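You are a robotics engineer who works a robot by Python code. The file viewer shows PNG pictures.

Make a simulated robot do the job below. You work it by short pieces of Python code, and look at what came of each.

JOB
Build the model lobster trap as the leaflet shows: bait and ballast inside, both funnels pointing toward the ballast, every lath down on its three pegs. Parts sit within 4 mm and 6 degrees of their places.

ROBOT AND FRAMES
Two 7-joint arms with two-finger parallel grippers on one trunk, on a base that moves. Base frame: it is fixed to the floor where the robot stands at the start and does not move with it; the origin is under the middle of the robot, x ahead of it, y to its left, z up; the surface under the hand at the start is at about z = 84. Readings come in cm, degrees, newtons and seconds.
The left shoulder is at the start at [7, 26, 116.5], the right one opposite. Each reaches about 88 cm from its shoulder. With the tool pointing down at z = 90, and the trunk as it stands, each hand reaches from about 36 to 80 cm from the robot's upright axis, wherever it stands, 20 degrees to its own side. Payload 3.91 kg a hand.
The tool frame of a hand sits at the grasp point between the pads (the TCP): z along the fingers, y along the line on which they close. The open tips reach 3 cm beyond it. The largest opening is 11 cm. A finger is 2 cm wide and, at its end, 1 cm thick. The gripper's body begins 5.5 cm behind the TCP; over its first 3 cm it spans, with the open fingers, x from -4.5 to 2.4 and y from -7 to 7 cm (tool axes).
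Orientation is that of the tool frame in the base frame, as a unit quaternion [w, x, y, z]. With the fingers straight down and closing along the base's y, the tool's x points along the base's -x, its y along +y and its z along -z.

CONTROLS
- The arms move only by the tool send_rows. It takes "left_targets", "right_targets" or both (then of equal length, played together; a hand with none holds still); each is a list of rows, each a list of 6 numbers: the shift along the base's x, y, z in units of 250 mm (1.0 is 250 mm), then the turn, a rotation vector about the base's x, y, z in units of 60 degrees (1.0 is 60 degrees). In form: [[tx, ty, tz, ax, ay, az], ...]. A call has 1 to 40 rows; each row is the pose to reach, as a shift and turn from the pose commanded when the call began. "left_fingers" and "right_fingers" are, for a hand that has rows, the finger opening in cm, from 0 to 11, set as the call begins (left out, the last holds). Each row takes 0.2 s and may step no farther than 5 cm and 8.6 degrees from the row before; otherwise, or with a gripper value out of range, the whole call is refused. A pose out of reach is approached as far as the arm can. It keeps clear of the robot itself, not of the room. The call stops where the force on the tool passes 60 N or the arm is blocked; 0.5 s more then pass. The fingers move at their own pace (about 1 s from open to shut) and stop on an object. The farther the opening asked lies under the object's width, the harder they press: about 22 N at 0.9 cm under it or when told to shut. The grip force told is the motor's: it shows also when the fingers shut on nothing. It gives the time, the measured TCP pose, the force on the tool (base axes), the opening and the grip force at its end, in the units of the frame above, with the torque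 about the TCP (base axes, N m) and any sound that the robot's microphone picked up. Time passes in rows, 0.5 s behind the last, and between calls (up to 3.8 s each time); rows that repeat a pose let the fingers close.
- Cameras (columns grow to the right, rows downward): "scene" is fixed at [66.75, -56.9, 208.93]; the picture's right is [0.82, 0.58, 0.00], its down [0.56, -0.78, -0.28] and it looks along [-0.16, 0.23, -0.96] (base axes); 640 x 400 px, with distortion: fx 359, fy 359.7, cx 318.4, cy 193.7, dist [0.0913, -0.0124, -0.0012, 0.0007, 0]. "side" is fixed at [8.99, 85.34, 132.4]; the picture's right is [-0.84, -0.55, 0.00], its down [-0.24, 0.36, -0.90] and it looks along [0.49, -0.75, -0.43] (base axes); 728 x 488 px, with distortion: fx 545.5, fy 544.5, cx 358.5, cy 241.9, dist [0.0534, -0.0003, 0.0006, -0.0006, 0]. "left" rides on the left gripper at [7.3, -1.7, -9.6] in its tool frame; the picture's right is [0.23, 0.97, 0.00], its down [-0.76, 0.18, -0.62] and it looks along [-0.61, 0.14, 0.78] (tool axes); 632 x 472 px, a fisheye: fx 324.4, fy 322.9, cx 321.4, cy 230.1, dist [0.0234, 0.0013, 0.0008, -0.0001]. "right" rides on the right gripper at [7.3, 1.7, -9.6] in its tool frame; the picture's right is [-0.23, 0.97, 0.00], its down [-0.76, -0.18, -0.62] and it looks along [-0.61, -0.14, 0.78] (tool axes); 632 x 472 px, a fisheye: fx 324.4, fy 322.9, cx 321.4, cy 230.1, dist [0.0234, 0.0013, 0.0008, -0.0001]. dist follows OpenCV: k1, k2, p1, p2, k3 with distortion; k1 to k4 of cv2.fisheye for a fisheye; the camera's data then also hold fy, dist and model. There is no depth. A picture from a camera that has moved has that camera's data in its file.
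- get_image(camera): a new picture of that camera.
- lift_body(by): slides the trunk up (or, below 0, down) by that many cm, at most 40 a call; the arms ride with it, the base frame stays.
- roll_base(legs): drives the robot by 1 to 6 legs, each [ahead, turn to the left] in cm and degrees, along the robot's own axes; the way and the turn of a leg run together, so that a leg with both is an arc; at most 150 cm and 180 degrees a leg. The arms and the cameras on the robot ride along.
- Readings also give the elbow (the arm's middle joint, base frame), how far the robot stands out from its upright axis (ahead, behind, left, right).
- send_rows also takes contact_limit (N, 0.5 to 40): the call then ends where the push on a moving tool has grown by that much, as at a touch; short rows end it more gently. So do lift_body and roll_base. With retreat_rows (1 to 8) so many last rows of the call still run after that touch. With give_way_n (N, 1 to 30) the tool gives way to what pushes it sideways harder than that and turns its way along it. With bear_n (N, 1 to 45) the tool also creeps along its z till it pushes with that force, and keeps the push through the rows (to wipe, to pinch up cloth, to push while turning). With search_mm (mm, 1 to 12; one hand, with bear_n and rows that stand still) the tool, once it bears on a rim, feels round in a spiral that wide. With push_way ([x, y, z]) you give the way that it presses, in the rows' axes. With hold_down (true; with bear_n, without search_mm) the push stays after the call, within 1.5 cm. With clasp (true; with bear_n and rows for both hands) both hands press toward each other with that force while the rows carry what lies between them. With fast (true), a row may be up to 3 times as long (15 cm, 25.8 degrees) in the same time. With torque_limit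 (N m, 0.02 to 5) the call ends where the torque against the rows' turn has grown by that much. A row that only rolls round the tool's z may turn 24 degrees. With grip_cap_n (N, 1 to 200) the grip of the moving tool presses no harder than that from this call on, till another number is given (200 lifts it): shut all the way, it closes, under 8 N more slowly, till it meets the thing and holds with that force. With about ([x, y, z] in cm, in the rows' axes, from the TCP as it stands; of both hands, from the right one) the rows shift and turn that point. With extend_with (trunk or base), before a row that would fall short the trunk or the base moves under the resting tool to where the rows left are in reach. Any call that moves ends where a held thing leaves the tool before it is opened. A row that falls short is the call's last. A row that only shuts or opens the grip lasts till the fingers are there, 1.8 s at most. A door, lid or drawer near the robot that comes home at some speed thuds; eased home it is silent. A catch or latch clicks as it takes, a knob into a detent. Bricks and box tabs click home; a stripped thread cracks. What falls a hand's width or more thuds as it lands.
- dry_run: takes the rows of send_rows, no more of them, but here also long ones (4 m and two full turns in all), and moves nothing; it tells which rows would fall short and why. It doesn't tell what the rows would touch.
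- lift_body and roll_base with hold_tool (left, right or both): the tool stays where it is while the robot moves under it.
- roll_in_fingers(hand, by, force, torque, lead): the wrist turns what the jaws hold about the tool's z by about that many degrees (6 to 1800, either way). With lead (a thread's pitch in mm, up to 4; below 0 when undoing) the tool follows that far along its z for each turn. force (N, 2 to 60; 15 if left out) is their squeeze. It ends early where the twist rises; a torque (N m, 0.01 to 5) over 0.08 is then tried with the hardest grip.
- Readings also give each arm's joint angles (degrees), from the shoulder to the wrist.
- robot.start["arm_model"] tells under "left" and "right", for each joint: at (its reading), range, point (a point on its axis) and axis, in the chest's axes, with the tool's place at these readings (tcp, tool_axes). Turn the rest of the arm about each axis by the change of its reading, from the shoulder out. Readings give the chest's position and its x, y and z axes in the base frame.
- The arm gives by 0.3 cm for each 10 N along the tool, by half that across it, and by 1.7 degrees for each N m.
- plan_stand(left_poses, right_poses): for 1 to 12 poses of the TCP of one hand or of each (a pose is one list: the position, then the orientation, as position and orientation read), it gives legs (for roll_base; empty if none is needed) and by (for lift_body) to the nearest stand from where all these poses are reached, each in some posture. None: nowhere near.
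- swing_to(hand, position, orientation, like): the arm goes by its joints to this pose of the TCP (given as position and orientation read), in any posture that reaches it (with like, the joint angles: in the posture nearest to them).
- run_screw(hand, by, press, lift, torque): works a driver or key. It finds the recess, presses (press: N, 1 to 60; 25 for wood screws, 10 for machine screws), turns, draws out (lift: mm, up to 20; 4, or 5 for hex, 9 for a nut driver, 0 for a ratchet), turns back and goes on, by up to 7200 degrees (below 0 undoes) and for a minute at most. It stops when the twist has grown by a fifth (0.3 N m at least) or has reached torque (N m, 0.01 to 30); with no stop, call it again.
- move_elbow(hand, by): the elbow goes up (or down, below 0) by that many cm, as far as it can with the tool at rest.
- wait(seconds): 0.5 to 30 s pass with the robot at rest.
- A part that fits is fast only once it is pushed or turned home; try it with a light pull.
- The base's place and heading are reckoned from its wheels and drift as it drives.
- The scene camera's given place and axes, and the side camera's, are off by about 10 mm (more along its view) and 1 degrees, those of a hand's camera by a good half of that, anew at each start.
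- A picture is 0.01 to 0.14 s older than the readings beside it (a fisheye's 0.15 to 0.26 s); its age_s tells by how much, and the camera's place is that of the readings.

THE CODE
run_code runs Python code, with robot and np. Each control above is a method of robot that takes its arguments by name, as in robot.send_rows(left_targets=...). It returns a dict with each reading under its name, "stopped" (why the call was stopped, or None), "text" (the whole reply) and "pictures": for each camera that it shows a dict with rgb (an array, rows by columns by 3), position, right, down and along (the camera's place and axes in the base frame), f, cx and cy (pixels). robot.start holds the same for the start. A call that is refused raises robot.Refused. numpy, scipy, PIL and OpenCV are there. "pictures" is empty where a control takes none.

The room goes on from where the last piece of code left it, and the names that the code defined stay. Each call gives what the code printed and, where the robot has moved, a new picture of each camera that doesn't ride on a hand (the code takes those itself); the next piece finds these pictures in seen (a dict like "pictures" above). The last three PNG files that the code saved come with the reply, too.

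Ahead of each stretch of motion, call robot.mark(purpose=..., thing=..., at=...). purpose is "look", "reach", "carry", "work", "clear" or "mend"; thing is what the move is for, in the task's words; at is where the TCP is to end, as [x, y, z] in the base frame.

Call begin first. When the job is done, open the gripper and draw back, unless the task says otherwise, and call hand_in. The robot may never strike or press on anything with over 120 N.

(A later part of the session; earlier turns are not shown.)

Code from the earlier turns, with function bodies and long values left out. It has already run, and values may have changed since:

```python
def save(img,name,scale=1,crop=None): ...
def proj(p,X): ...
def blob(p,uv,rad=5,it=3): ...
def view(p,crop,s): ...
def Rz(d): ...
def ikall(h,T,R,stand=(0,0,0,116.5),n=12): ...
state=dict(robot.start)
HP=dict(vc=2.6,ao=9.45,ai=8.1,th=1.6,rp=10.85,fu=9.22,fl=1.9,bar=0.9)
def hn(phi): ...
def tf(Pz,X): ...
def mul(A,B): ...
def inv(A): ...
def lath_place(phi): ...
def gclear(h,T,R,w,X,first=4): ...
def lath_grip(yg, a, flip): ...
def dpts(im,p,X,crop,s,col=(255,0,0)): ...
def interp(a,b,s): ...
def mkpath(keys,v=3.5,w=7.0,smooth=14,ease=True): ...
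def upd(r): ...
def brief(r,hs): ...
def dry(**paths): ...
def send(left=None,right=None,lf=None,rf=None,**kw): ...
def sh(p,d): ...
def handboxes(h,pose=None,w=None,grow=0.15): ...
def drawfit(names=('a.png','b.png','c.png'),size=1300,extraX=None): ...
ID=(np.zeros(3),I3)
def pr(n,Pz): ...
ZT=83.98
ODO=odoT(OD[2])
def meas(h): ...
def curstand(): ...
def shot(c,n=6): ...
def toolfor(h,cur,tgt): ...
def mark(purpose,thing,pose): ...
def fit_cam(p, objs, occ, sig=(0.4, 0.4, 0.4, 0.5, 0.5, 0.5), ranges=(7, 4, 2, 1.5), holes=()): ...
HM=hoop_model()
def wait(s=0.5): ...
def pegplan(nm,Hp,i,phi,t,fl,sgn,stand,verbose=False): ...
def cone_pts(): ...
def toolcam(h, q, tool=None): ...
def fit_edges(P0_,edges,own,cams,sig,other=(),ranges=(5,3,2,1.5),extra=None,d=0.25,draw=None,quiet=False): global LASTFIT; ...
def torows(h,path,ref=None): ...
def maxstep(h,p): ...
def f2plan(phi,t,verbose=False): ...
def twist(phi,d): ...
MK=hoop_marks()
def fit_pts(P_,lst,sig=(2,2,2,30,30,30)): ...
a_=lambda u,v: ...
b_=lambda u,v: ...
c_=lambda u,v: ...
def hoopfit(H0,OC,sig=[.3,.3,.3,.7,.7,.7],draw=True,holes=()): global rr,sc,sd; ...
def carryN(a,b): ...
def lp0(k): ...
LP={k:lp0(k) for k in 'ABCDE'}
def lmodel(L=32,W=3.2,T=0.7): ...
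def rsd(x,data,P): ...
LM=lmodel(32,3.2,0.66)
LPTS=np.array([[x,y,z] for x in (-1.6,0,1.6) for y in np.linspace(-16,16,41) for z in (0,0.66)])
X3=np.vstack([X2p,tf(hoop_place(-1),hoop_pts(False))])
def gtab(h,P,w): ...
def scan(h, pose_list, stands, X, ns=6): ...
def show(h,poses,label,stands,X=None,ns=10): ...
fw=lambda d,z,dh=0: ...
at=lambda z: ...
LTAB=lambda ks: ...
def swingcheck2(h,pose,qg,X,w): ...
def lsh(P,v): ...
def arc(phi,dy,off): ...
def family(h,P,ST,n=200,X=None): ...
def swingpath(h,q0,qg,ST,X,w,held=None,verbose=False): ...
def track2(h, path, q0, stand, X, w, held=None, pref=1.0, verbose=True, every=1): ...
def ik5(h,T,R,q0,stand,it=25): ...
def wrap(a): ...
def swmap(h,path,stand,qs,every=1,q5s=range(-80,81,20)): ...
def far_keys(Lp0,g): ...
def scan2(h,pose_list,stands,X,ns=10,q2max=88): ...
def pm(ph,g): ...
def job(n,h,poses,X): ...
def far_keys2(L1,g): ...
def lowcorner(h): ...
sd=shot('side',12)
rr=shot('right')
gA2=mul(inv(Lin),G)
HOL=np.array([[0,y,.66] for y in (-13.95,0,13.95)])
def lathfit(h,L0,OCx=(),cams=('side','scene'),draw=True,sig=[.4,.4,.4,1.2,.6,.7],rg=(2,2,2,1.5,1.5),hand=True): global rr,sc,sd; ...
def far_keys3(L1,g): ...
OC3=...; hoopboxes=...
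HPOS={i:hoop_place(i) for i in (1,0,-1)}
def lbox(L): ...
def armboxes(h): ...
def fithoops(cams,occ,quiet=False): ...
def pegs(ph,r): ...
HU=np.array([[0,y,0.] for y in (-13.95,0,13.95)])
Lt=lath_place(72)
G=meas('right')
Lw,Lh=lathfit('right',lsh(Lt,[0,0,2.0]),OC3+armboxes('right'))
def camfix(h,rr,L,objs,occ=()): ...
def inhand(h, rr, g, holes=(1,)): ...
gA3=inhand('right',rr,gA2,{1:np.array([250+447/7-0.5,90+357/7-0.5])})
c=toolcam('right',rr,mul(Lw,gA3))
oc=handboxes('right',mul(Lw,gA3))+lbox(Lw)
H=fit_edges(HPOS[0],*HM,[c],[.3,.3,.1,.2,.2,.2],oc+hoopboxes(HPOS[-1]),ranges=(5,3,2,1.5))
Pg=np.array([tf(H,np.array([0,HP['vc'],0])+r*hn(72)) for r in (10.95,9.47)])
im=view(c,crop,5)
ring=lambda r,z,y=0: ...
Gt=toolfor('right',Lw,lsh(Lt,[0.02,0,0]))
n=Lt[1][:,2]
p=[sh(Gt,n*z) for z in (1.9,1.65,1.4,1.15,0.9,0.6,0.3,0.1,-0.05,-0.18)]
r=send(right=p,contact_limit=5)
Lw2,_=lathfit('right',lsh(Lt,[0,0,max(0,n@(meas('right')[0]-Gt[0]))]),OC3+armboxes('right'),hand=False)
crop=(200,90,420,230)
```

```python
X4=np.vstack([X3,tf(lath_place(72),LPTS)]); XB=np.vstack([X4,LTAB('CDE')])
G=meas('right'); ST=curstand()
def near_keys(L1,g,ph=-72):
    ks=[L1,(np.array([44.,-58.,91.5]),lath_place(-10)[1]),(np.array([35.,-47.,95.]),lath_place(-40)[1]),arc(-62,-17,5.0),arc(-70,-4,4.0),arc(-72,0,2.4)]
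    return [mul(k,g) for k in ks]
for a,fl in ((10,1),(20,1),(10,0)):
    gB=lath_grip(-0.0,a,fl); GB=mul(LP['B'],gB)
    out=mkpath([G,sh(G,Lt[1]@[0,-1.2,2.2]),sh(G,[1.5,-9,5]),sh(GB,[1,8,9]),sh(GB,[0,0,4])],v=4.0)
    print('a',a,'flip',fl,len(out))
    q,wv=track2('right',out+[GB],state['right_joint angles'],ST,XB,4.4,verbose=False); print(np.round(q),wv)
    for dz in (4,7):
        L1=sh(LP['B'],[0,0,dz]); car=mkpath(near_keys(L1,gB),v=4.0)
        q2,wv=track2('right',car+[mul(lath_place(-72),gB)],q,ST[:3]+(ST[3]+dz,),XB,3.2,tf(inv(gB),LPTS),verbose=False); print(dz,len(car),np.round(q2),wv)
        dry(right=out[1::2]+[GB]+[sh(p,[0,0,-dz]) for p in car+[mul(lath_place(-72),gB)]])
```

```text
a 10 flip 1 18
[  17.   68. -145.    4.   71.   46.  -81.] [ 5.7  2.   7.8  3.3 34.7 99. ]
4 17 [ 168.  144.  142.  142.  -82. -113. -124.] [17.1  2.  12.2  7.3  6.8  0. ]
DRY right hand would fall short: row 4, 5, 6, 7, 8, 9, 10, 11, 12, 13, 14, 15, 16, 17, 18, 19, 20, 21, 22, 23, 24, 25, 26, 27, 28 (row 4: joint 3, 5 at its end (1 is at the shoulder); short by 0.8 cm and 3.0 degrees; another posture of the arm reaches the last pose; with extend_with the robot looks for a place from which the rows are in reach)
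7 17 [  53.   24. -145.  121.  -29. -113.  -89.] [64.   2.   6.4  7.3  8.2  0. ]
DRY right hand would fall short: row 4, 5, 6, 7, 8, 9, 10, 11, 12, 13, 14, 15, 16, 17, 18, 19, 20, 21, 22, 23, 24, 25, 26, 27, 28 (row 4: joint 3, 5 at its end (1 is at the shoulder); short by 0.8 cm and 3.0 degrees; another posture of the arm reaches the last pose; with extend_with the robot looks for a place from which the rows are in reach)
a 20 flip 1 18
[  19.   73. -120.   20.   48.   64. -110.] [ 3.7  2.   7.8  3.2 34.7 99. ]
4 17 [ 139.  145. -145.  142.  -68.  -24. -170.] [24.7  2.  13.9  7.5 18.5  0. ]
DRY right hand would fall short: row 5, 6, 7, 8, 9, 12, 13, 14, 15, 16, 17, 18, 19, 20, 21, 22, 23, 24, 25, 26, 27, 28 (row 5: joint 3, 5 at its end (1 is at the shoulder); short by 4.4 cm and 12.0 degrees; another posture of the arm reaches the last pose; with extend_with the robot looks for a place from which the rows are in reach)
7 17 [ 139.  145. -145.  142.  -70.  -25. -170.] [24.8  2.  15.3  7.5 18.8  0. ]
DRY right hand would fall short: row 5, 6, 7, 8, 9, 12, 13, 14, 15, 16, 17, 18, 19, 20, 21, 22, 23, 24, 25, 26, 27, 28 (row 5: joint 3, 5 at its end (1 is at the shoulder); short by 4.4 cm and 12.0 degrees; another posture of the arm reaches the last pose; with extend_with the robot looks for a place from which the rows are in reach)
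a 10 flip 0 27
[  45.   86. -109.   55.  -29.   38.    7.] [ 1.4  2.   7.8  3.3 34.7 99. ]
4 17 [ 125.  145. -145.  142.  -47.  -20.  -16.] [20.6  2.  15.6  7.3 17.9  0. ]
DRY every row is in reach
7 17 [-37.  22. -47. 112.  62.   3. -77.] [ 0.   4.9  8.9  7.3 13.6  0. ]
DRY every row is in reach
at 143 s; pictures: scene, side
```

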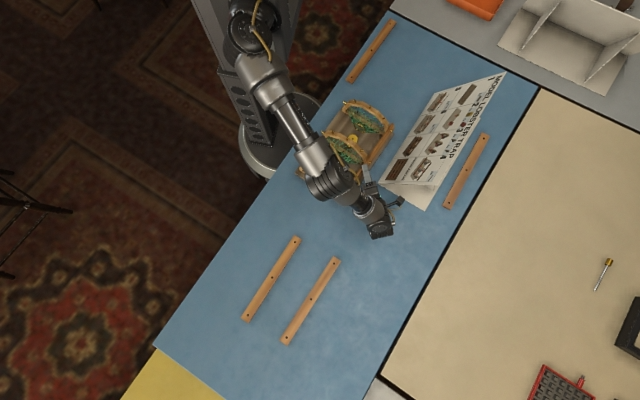

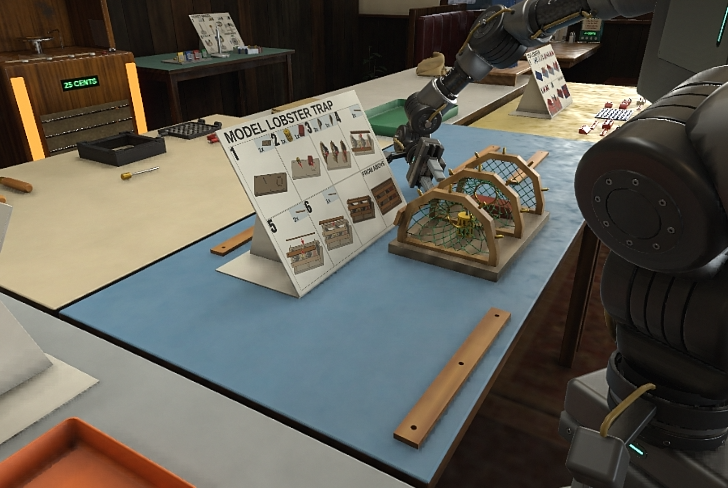

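```python
DZ=5.5; STu=ST[:3]+(ST[3]+DZ,)
bo=mkpath([G,sh(G,Lt[1]@[0,-1.2,2.2]),sh(G,[1.0,-5,1.5])],v=2.5)
qb,wv=track2('right',bo,state['right_joint angles'],ST,XB,4.2,verbose=False); print(np.round(qb),wv)
P1=sh(bo[-1],[0,0,DZ])
for a,fl in ((0,1),(10,1),(0,0),(10,0)):
    gB=lath_grip(-0.0,a,fl); GB=mul(LP['B'],gB)
    print('a',a,'flip',fl)
    for nm,P in (('B',GB),('n72',mul(lath_place(-72),gB))):
        print('  ',nm,[np.round(q).astype(int).tolist() for q,m,pts,axs in ikall('right',*P,STu,10)[:3]])
    mid=(np.array([58.,-40.,99.]),interp(P1,GB,0.65)[1])
    out=mkpath([P1,mid,sh(GB,[1,6,7]),sh(GB,[0,0,4])],v=4.0)
    q,wv=track2('right',out+[GB],qb,STu,XB,4.4,verbose=False); print(len(out),np.round(q),wv)
    car=mkpath([GB]+near_keys(sh(LP['B'],[0,0,3]),gB),v=4.0)
    q2,wv=track2('right',car+[mul(lath_place(-72),gB)],q,STu,XB,3.2,tf(inv(gB),LPTS),verbose=False); print(len(car),np.round(q2),wv)
    dry(right=[bo[-1]]+[sh(p,[0,0,-DZ]) for p in out[1::2]+[GB]+car+[mul(lath_place(-72),gB)]])
```

```text
[  59.   51. -121.   44.   24.  103.  -49.] [ 0.  12.3  7.5  2.7 34.6 99. ]
a 0 flip 1
   B [[14, 33, 68, 52, 42, -87, -4], [8, 31, 76, 58, -8, -91, 40], [-9, 69, -9, 42, -62, -1, 152]]
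   n72 [[-44, 4, -30, 115, 50, 6, 91], [-39, 12, -42, 114, 64, 3, 93]]
16 [  17.   62. -145.    4.   54.   46.  -91.] [ 8.5  2.  14.9  7.1 34.8 99. ]
18 [  56.  -21.  145.  129.   50. -113.  -84.] [14.5  2.   2.6  7.1  9.6  0. ]
DRY right hand would fall short: row 17, 18, 19, 20, 21, 22, 23, 24, 25, 26, 27, 28, 29 (row 17: joint 7 at its end (1 is at the shoulder); short by 3.0 cm and 6.0 degrees; another posture of the arm reaches the last pose; with extend_with the robot looks for a place from which the rows are in reach)
a 10 flip 1
   B [[7, 43, 84, 36, -40, -88, 65], [17, 41, 73, 37, 37, -89, -4], [23, 46, 76, 26, 51, -80, -19]]
   n72 [[-41, 20, -41, 116, 56, 3, 99]]
16 [  15.   64. -137.    7.   56.   48.  -95.] [ 4.1  2.  15.1  7.  35.7 99. ]
18 [ -27.  -21.  100.  142.  -82.   -5. -170.] [51.8  2.   7.1  7.3  5.4  0. ]
DRY right hand would fall short: row 17, 18, 19, 20, 21, 22, 23, 24, 25, 26, 27, 28, 29 (row 17: joint 7 at its end (1 is at the shoulder); short by 1.0 cm and 2.0 degrees; another posture of the arm reaches the last pose; with extend_with the robot looks for a place from which the rows are in reach)
a 0 flip 0
   B [[-7, 72, -22, 46, -56, 7, -19], [5, 35, 79, 52, -41, -87, -109], [8, 31, 75, 59, -7, -91, -140]]
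   n72 [[-40, 10, -38, 115, 60, 4, -87], [-48, -3, -19, 116, 36, 8, -92]]
25 [ 23.  80. -85.  55. -31.  22.   7.] [ 0.2  2.  14.2  6.4 35.4 99. ]
18 [-39.  11. -41. 114.  63.   3. -87.] [ 0.   2.   8.9  7.1 10.6  0. ]
DRY every row is in reach
a 10 flip 0
   B [[28, 77, -97, 42, -23, 42, 9], [20, 74, -77, 36, -39, 40, -6], [5, 48, 79, 26, -51, -80, -103]]
   n72 [[-43, 18, -38, 116, 53, 4, -81], [-50, 4, -18, 117, 29, 7, -86]]
24 [ 21.  75. -81.  38. -35.  40.  -2.] [ 0.2  2.  14.2  6.3 35.3 99. ]
18 [-38.  22. -47. 115.  62.   2. -80.] [ 0.   2.   8.9  7.3 12.3  0. ]
DRY every row is in reach
at 143 s; pictures: scene, side
```

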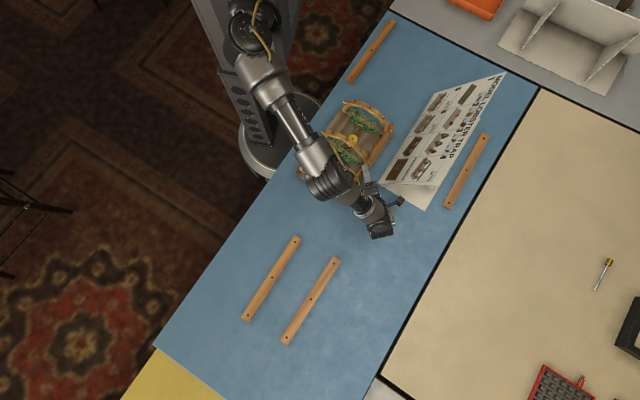

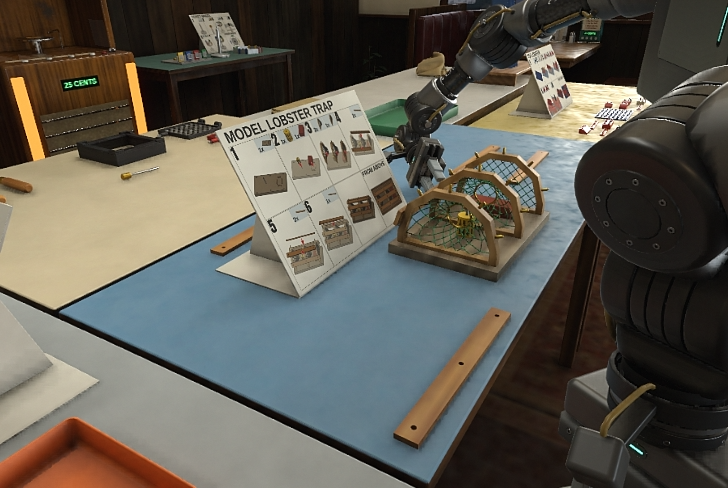

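```python
mark('clear','lath',bo[-1])
r=send(right=[sh(G,Lt[1][:,2]*0.1)],rf=4.2)
r=send(right=bo)
wait()
Lw2,_=lathfit('right',Lt,OC3+armboxes('right'),hand=False)
pr('rel target',mul(inv(Lt),Lw2)); save(rr['rgb'],'c.png',1.6)
```

```text
t 143.3 stopped: None
  right [58.18, -18.77, 92.23] F [-0.5, 0.6, 0.1] M [-0.04, -0.01, 0.01] w 4.2 g 0.1 q [67, 45, -128, 49, -22, 95, -90]
  extra {"right joints allow a turn about the tool's z of": [240.0, -140.0]}
  chest [2.88, -0.14, 133.91] base [2.44, 0.08, 22.8]
t 144.5 stopped: None
  right [59.31, -23.91, 93.87] F [-1.1, -0.5, -0.5] M [-0.02, 0.01, 0.04] w 4.2 g 0.1 q [68, 47, -133, 45, -18, 102, -90]
  extra {"right joints allow a turn about the tool's z of": [230.0, -110.0]}
  chest [2.9, -0.11, 133.91] base [2.45, 0.08, 22.9]
fit d [-0.02  0.1   0.05 -0.14 -0.03  0.09] n [173, 233] med px [0.3, 0.45]
fixed cams [ 55.96 -13.32  91.32] [ 0.15 71.97  1.45]
rel target [-0.02  0.1   0.05] [-0.14 -0.03  0.09]
at 145 s; pictures: scene, side, a.png, b.png, c.png
```

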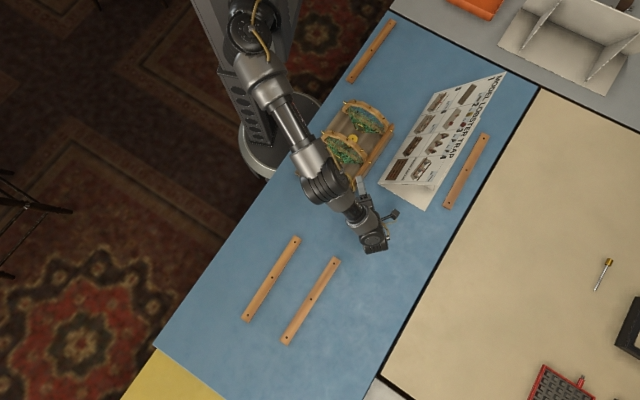

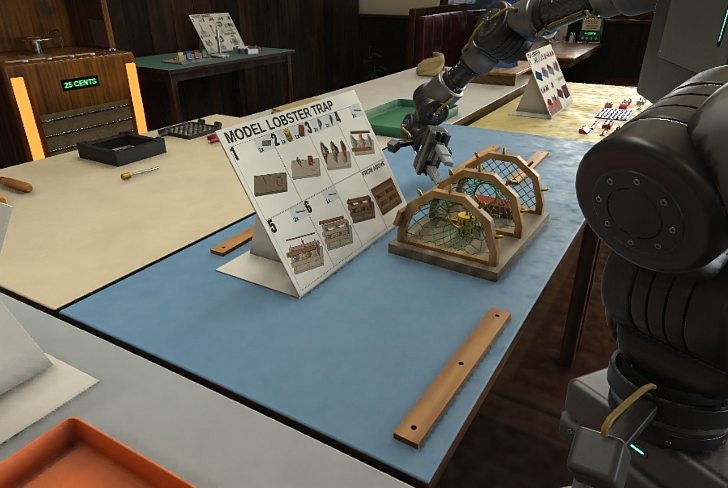

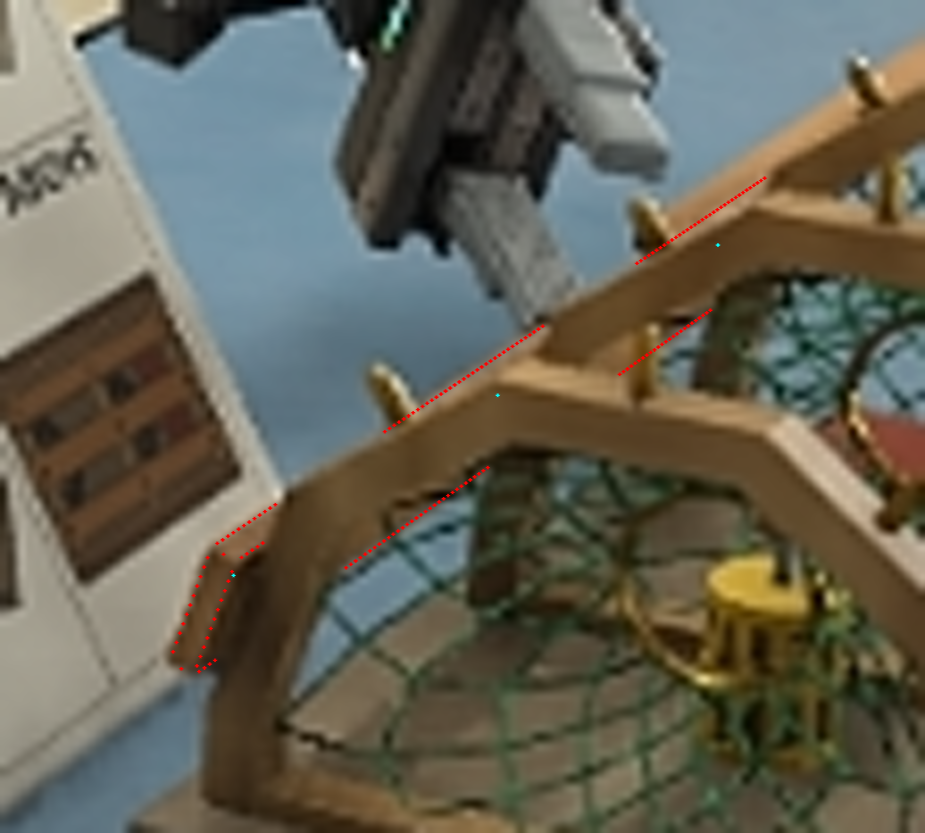

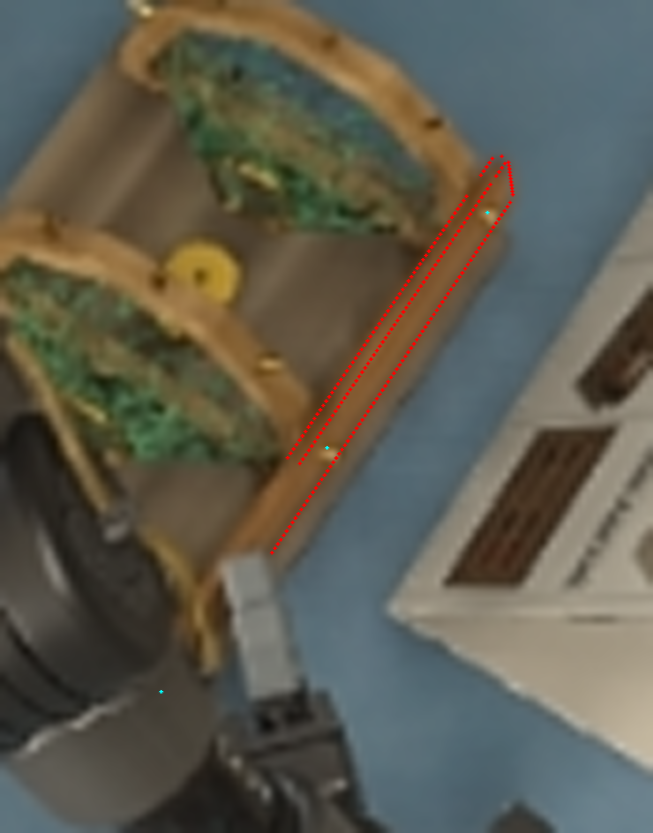

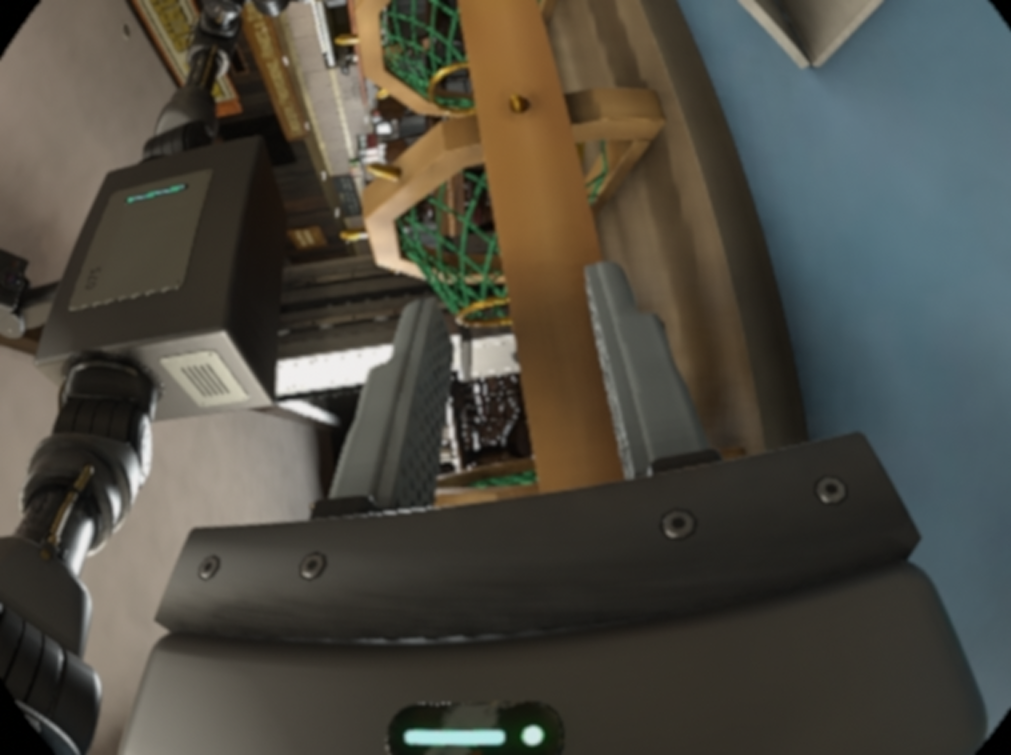

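```python
G=meas('right')
print([round(min(gclear('right',*sh(G,[0,0,z]),4.2,X4,0)),1) for z in (0,1,2,3,4,5.5)])
gB=lath_grip(0.2,8,0); GB=mul(sh(LP['B'],[-0.35,0,0]),gB)
def outpath(P1):
    mid=(np.array([58.,-40.,99.]),interp(P1,GB,0.65)[1])
    return mkpath([P1,mid,sh(GB,[1,6,7]),sh(GB,[0,0,3.5])],v=4.0,w=7.5)
out=outpath(sh(G,[0,0,DZ])); print(len(out),[round(min(gclear('right',*p,4.6,XB,0)),1) for p in out])
if min(min(gclear('right',*sh(G,[0,0,z]),4.2,X4,0)) for z in (0,1,2,3,4,5.5))>0.8:
    mark('reach','lath',out[-1])
    r=robot.lift_body(by=DZ); upd(r); brief(r,['right'])
    out=outpath(meas('right'))
    if dry(right=out+[GB]):
        r=send(right=out,rf=4.8); wait()
        rr=shot('right')
        Lb=fit_edges(sh(LP['B'],[-0.35,0,0]),*LM,[toolcam('right',rr)],[.4,.4,.2,.5,.5,1.0],handboxes('right'),ranges=(10,6,4,2,1.5)); pr('B in hand cam',Lb); pr('B',LP['B'])
        drawfit(names=('a.png',),size=1000,extraX=tf(Lb,HOL))
```

```text
[0.6, 0.9, 1.2, 1.4, 1.8, 2.9]
23 [2.7, 2.6, 2.5, 2.1, 1.9, 2.2, 2.6, 3.5, 4.7, 5.8, 6.9, 7.7, 8.5, 9.8, 11.7, 11.7, 11.1, 10.9, 10.8, 10.9, 10.7, 10.6, 10.6]
at 145 s; pictures: none, as the robot has not moved
```

```python
mark('reach','lath',out[-1])
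r=robot.lift_body(by=DZ); upd(r); brief(r,['right'])
out=outpath(meas('right'))
if dry(right=out+[GB]):
    r=send(right=out,rf=4.8); wait()
    rr=shot('right')
    Lb=fit_edges(sh(LP['B'],[-0.35,0,0]),*LM,[toolcam('right',rr)],[.4,.4,.2,.5,.5,1.0],handboxes('right'),ranges=(10,6,4,2,1.5)); pr('B in hand cam',Lb); pr('B',LP['B'])
    drawfit(names=('a.png',),size=1000,extraX=tf(Lb,HOL))
```

```text
t 146.3 stopped: None
  right [59.2, -23.78, 99.27] F [0.1, 0.5, -0.4] M [-0.02, 0.0, 0.0] w 4.2 g 0.0 q [68, 47, -134, 45, -19, 102, -91]
  chest [2.94, -0.14, 139.46] base [2.45, 0.08, 22.9]
DRY every row is in reach
t 151.2 stopped: None
  right [50.98, -65.09, 90.73] F [0.2, -0.5, 0.4] M [0.01, 0.0, -0.01] w 4.78 g 0.0 q [23, 83, -83, 52, -33, 34, 4]
  extra {"right joints allow a turn about the tool's z of": [240.0, -190.0]}
  chest [2.84, -0.15, 139.49] base [2.45, 0.08, 22.9]
fit d [-0.    0.    0.09 -0.   -0.11 -0.05] n [269] med px [0.08]
B in hand cam [ 51.59 -64.13  84.07] [-0.   -0.11  3.16]
B [ 51.94 -64.13  83.98] [-0.    0.    3.21]
at 152 s; pictures: scene, side, a.png
```

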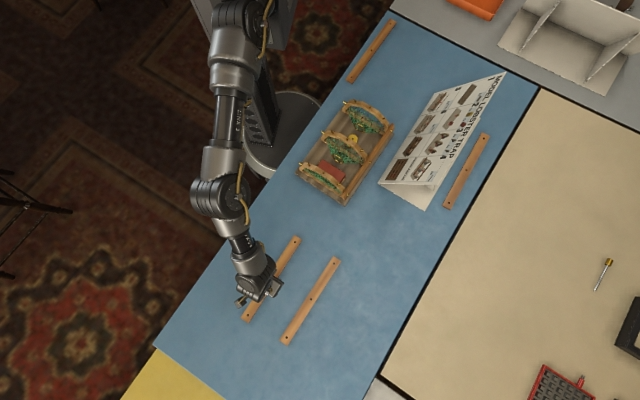

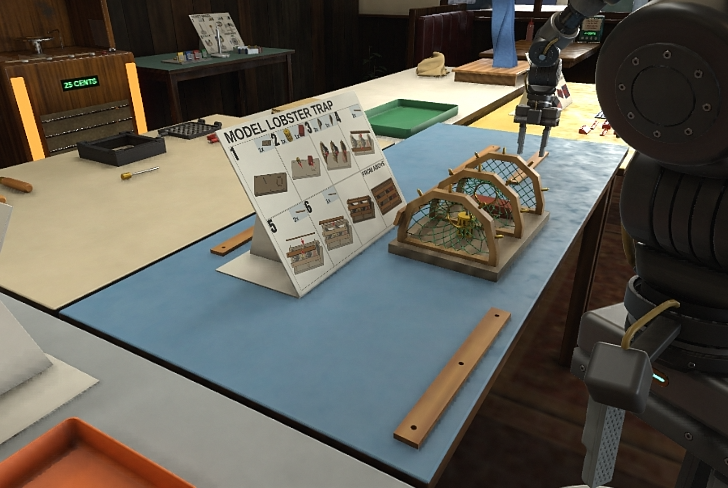

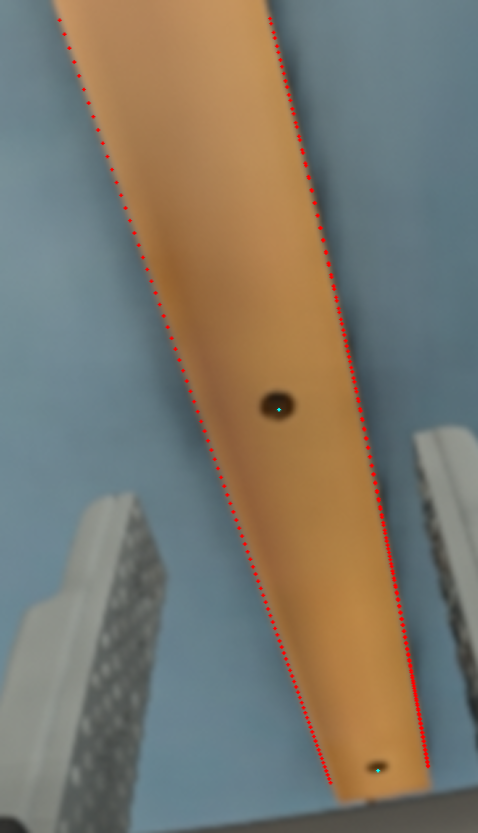

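```python
LBr=(np.r_[Lb[0][:2],ZT]+[0,-0.08,0],Rz(3.18)); GB=sh(mul(LBr,gB),[0,0,-0.06])
desc=[sh(GB,[0,0,z]) for z in (2.8,1.8,0.9,0.35,0.1,0)]
def near_keys(L0,g):
    ks=[L0,sh(L0,[0,0,3]),(np.array([44.,-58.,91.]),lath_place(-10)[1]),(np.array([35.,-47.,94.5]),lath_place(-40)[1]),arc(-62,-17,5.0),arc(-70,-4,3.8),arc(-72,0,2.4)]
    return [mul(k,g) for k in ks]
car=mkpath(near_keys(LBr,gB),v=4.0); print(len(car))
q2,wv=track2('right',car,[23,80,-83,50,-33,34,4],curstand(),XB,3.2,tf(inv(gB),LPTS),every=2); print(wv)
if dry(right=desc+car+[mul(lath_place(-72),gB)]):
    mark('reach','lath',GB)
    r=send(right=desc,contact_limit=3); print('low corner',lowcorner('right'))
    if r['stopped'] is None and lowcorner('right')<84.2:
        r=send(right=[meas('right')],rf=0); wait(); rr=shot('right'); G=meas('right'); print('low corner',lowcorner('right'))
        gB2=inhand('right',rr,mul(inv(LBr),G),holes=(1,)); pr('grip',gB2); pr('by readings',mul(inv(LBr),G)); save(rr['rgb'],'a.png',1.5)
```

```text
18
   0 [ 51.5 -64.3  89.1] [ 13  80 -70  48 -37  33  -2] e0.0 m46 arm18.7 grip12.1 chest41.7 held11.7 [ 37. -54. 130.]
   2 [ 46.2 -60.4  92.8] [ -5  96 -76  82   0  19  23] e0.0 m51 arm22.3 grip19.3 chest41.6 held14.6 [ 35. -56. 140.]
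   4 [ 40.8 -55.5  94.9] [-37 101 -70 101  36  -2  24] e0.0 m29 arm23.6 grip23.9 chest40.3 held10.7 [ 38. -54. 142.]
   6 [ 36.1 -50.6  96.1] [-39  94 -80 112  62 -13   3] e0.0 m22 arm23.1 grip20.8 chest35.2 held5.8 [ 35. -56. 139.]
   8 [ 32.7 -44.3  96.9] [-48  80 -73 120  82 -13 -24] e0.0 m2 arm21.3 grip17.7 chest26.4 held3.6 [ 28. -57. 132.]
  10 [ 32.1 -36.7  96.8] [-57  62 -53 126  78  -8 -47] e0.0 m6 arm18.5 grip14.2 chest18.7 held3.7 [ 18. -57. 127.]
  12 [ 31.6 -29.   96.2] [-53  45 -48 126  73  -2 -64] e0.0 m11 arm15.5 grip12.2 chest13.6 held3.4 [ 10. -53. 121.]
  14 [ 31.5 -21.5  94.7] [-48  30 -45 123  65   2 -76] e0.0 m18 arm12.6 grip11.4 chest12.2 held2.7 [  4. -46. 115.]
  16 [ 32.3 -15.2  93.3] [-42  21 -47 117  64   5 -81] e0.0 m20 arm10.1 grip10.2 chest13.1 held1.3 [  3. -41. 111.]
  17 [ 32.6 -14.1  93. ] [-41  20 -48 116  64   5 -82] e0.0 m20 arm9.7 grip9.6 chest13.3 held0.9 [  3. -40. 110.]
[ 0.   2.   9.7  9.6 12.2  0.9]
DRY every row is in reach
t 153.9 stopped: None
  right [51.11, -65.0, 87.19] F [1.1, 0.0, -0.3] M [-0.03, 0.01, 0.0] w 4.78 g 0.1 q [21, 77, -84, 44, -31, 36, 3]
  extra {"right joints allow a turn about the tool's z of": [200.0, -210.0]}
  chest [2.86, -0.16, 139.48] base [2.45, 0.08, 22.9]
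low corner 84.08
t 154.7 stopped: None
  right [51.13, -65.03, 87.2] F [0.0, 0.5, 0.6] M [-0.12, -0.05, -0.03] w 3.16 g 22.2 q [22, 77, -84, 44, -31, 36, 3]
  extra {'left_mean force': [-0.05, -0.12, 0.36], 'right_mean force': [-0.28, 0.14, 0.31], "right joints allow a turn about the tool's z of": [200.0, -210.0]}
  chest [2.86, -0.14, 139.49] base [2.45, 0.08, 22.9]
low corner 84.09
fit d [ 0.18 -0.03  0.05 -0.12 -0.01 -0.12] n [113] med px [0.05]
grip [-0.01 -0.2   3.17] [179.94   8.15 -89.63]
by readings [ 0.17 -0.23  3.22] [179.95   8.03 -89.74]
at 155 s; pictures: scene, side, a.png
```

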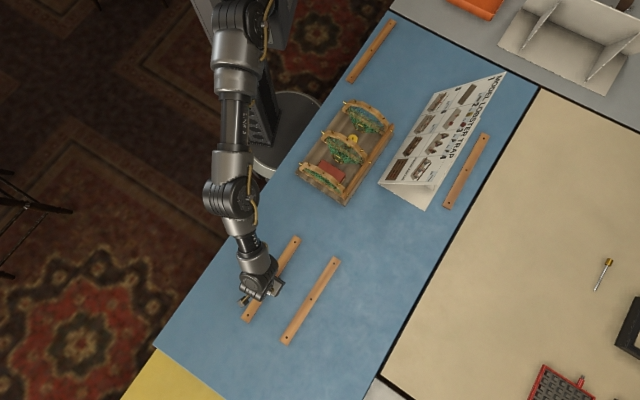

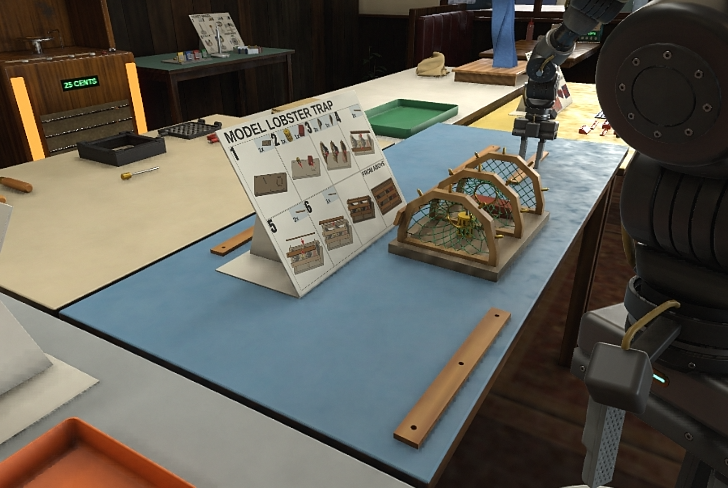

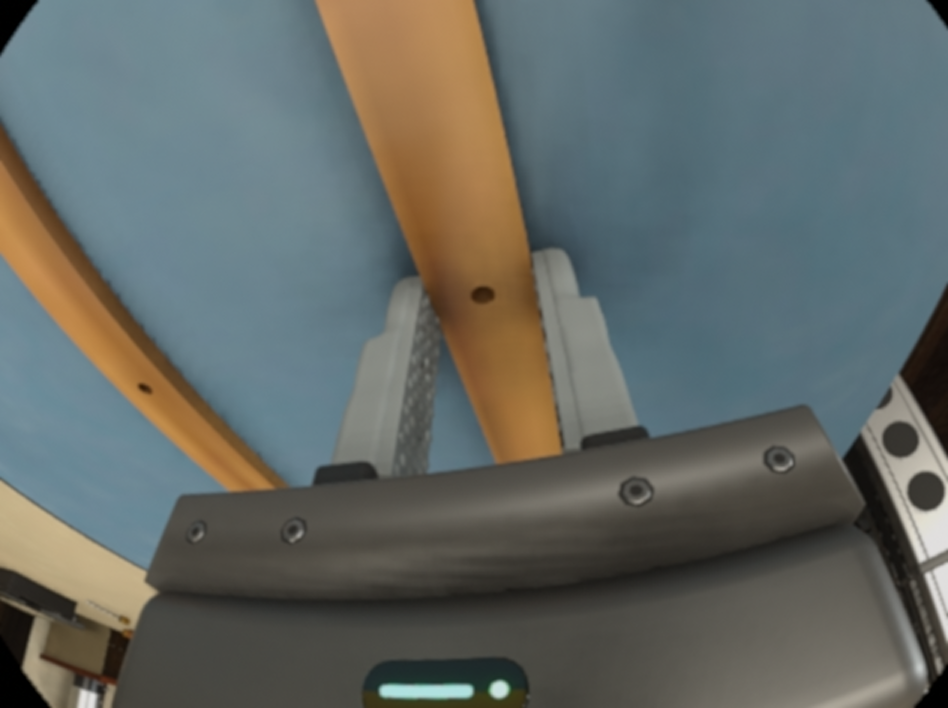

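```python
G=meas('right'); L0=mul(G,inv(gB2)); Lt=lath_place(-72)
ks=near_keys(L0,gB2); ks=ks[:4]+[sh(k,[-0.25,0,0]) for k in ks[4:]]
car=mkpath(ks,v=3.6); print(len(car))
ok=[dry(right=[sh(p,np.array(d)*min(1,i/3)) for i,p in enumerate(car+[mul(Lt,gB2)])]) for d in ([0,0,0],[0,0,1],[1,1,0])]
if ok[0]:
    mark('carry','lath',car[-1])
    r=send(right=car); wait()
    L0=mul(meas('right'),inv(gB2)); pr('expected',L0)
    gB3=inhand('right',shot('right'),gB2); pr('grip',gB3)
    Lw,_=lathfit('right',sh(L0,[0.2,0,0]),OC3+armboxes('right'),hand=False)
    pr('rel target',mul(inv(Lt),Lw)); save(rr['rgb'],'c.png',1.5)
```

```text
19
DRY every row is in reach
DRY every row is in reach
DRY every row is in reach
t 160.3 stopped: None
  right [32.13, -14.35, 92.91] F [-0.9, -0.3, 0.7] M [0.03, -0.01, -0.01] w 3.16 g 22.2 q [-39, 21, -52, 115, 68, 5, -81]
  extra {"right joints allow a turn about the tool's z of": [260.0, -90.0]}
  chest [2.92, -0.12, 139.68] base [2.45, 0.08, 22.9]
expected [ 35.2  -13.71  91.94] [  0.13 -72.49   0.87]
fit d [ 0.02  0.06 -0.07  0.14  0.06  0.18] n [112] med px [0.37]
grip [-0.03 -0.25  3.25] [-180.      8.01  -89.79]
fit d [-0.08 -0.18  0.07  0.24  0.13  0.18] n [323, 389] med px [0.31, 0.42]
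fixed cams [ 35.31 -13.89  91.89] [ -0.19 -72.37   1.46]
rel target [-0.23 -0.05  2.65] [ 0.1  -0.37  0.09]
at 161 s; pictures: scene, side, a.png, b.png, c.png
```

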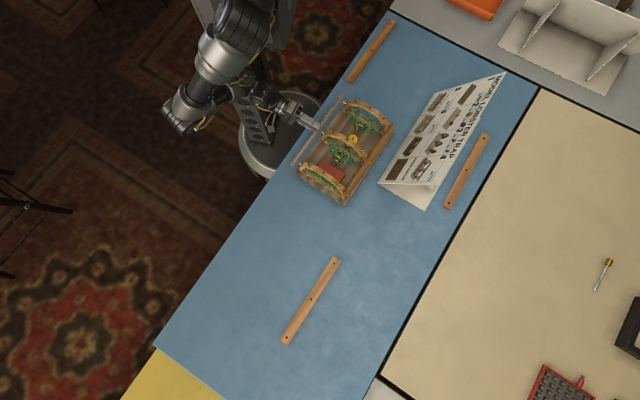

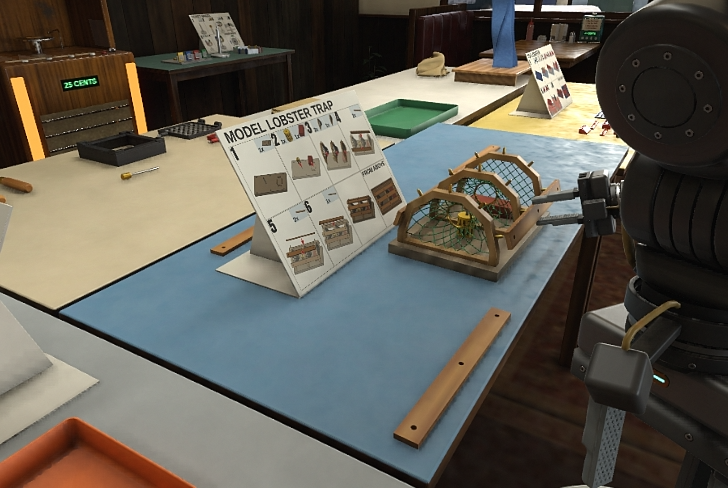

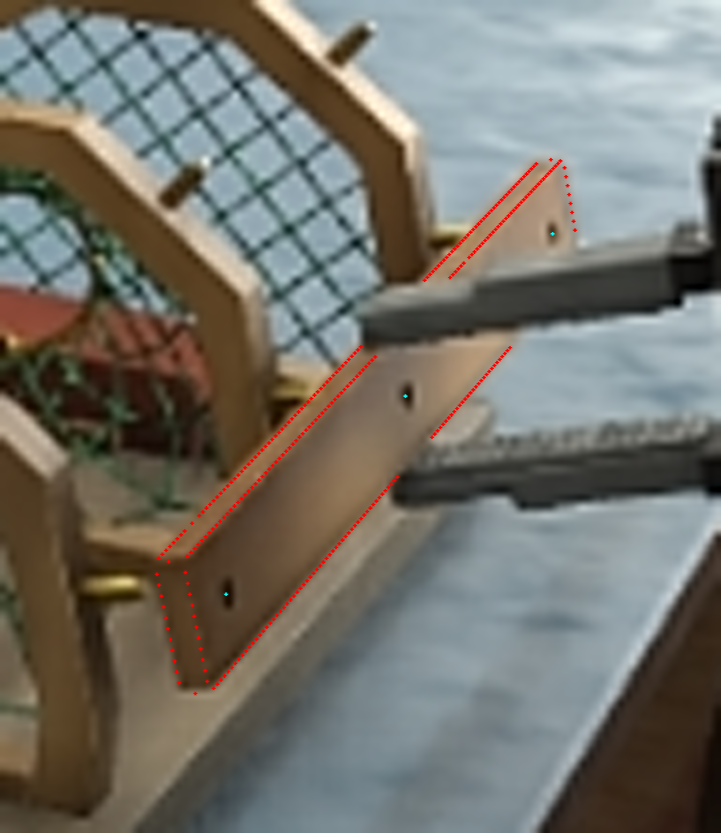

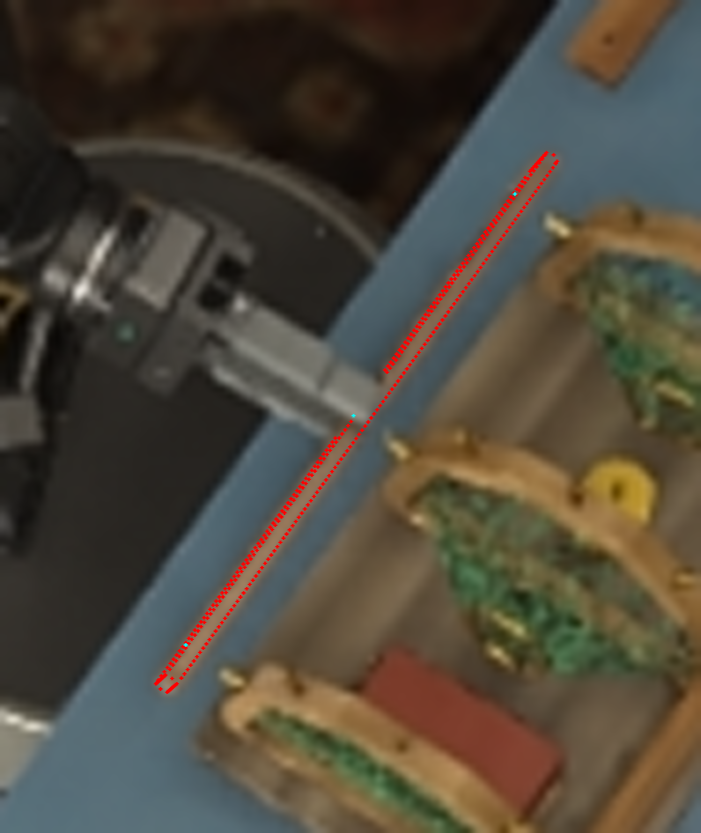

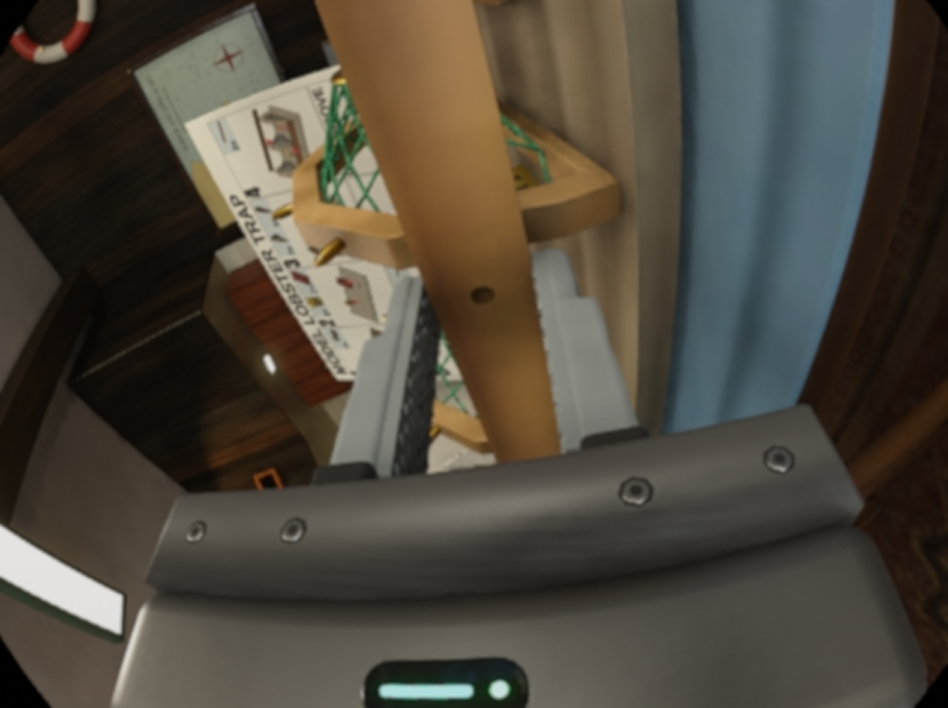

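```python
def pegcheck(h,rr,Lw,g,ph,placed,hoops=(0,),name='a.png'):
    T=mul(Lw,g); c=toolcam(h,rr,T); oc=handboxes(h,T)+lbox(Lw)+sum([lbox(L) for L in placed],[]); im=view(c,(0,0,632,472),2)
    for i in hoops:
        H=fit_edges(HPOS[i],*HM,[c],[.3,.15,.3,.2,.2,.2],oc+sum([hoopboxes(HPOS[j]) for j in HPOS if j!=i],[]),ranges=(6,4,2,1.5))
        Pg=tf(H,np.array([0,HP['vc'],0])+10.95*hn(ph)); print('hoop',i,'peg tip in the lath frame',np.round(tf(inv(Lw),Pg),2),'fixed cams say',np.round(tf(inv(Lw),pegs(ph,10.95)[i+1]),2))
        dpts(im,c,tf(H,LASTFIT[1][0][1]),(0,0),2); dpts(im,c,tf(H,MK[:5]),(0,0),2,(0,255,255))
    save(im[:700,300:1000],name,1.4)
pegcheck('right',rr,Lw,gB2,-72,[lath_place(72)])
for X in HOL:
    uv=proj(sd,tf(Lw,X))[0]; print(np.round(uv,2),np.round(blob(sd,uv,3,4)-uv,2))
```

```text
fit d [ 0.06 -0.03 -0.09 -0.28 -0.04 -0.02] n [291] med px [0.31]
hoop 0 peg tip in the lath frame [ 0.22  0.2  -1.26] fixed cams say [ 0.23  0.08 -1.19]
[557.11 188.64] [-0.1  -0.11]
[537.5  210.26] [ 0.31 -0.08]
[513.62 236.65] [ 0.3  -0.03]
at 161 s; pictures: a.png
```

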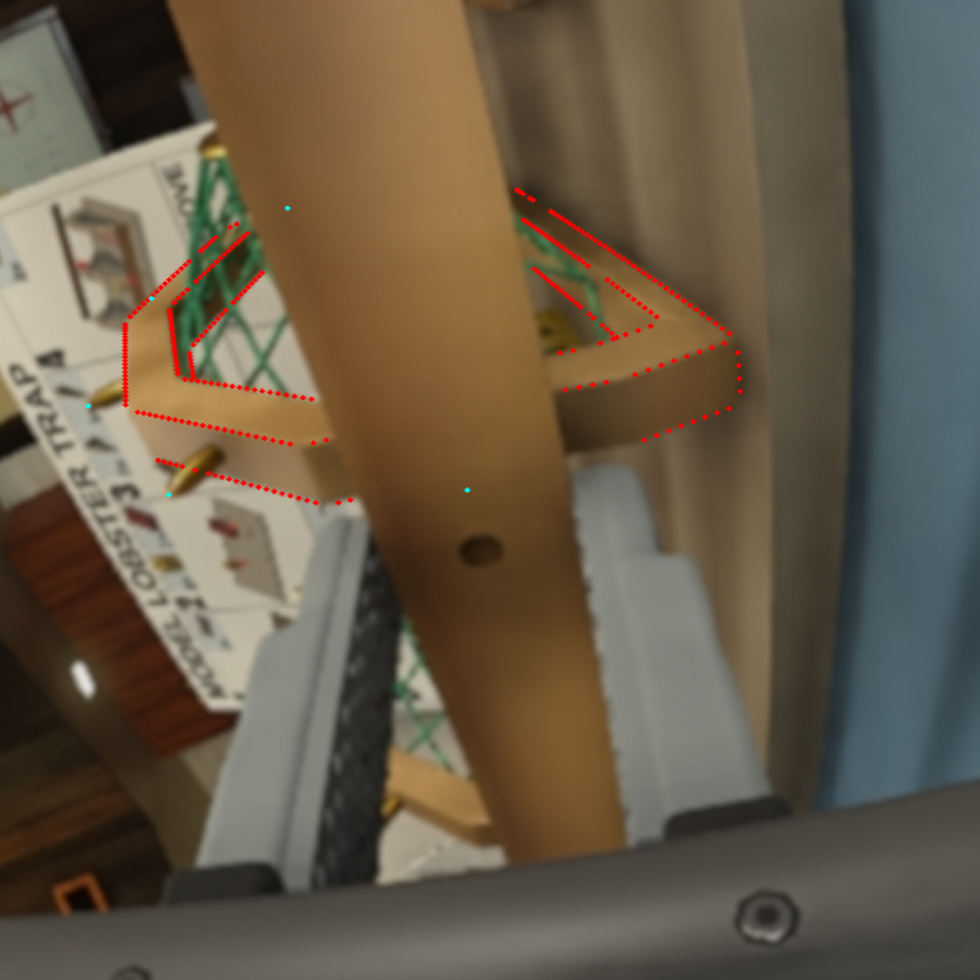

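```python
def insert(h,Lw,Lt,off=(0,0,0),z0=2.1,lim=5):
    Gt=toolfor(h,Lw,lsh(Lt,off)); n=Lt[1][:,2]
    p=[sh(Gt,n*z) for z in (z0,1.8,1.55,1.3,1.0,0.65,0.35,0.12,-0.05,-0.18)]
    mark('carry','lath',p[-1])
    r=send(**{h:p},contact_limit=lim)
    d=Lt[1].T@(meas(h)[0]-Gt[0]); print('tool rel',np.round(d,2),'F lath frame',np.round(Lt[1].T@ODO[1]@np.array(r[h+'_wrist_force']),1)); return d
d=insert('right',Lw,Lt,(0,0.05,0),z0=2.2)
Lw2,_=lathfit('right',lsh(Lt,[0,0,max(0,d[2])]),OC3+armboxes('right'),hand=False)
pr('rel target',mul(inv(Lt),Lw2)); save(view(rr,(200,90,440,280),4),'c.png')
```

```text
t 163.5 stopped: stopped in row 10 (right hand): the force on the tool changed by as much as was asked; the commanded pose now lies on the row's line, as far along as the tool got
  right [34.67, -14.35, 92.34] F [-0.4, 0.0, -0.9] M [0.04, 0.01, -0.04] w 3.16 g 21.8 q [-36, 22, -51, 114, 67, 1, -80]
  extra {"right joints allow a turn about the tool's z of": [260.0, -90.0], 'stopped in row 10 (right hand)': "the force on the tool changed by as much as was asked; the commanded pose now lies on the row's line, as far along as the tool got"}
  chest [2.85, -0.18, 139.62] base [2.45, 0.08, 22.9]
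tool rel [ 0.01 -0.13  0.07] F lath frame [-1.   0.   0.1]
fit d [-0.02 -0.08 -0.03 -0.18 -0.    0.07] n [308, 379] med px [0.24, 0.38]
fixed cams [ 37.86 -13.87  91.28] [ -0.4  -72.     1.39]
rel target [-0.02 -0.08  0.04] [-0.18 -0.    0.07]
at 164 s; pictures: scene, side, a.png, b.png, c.png
```

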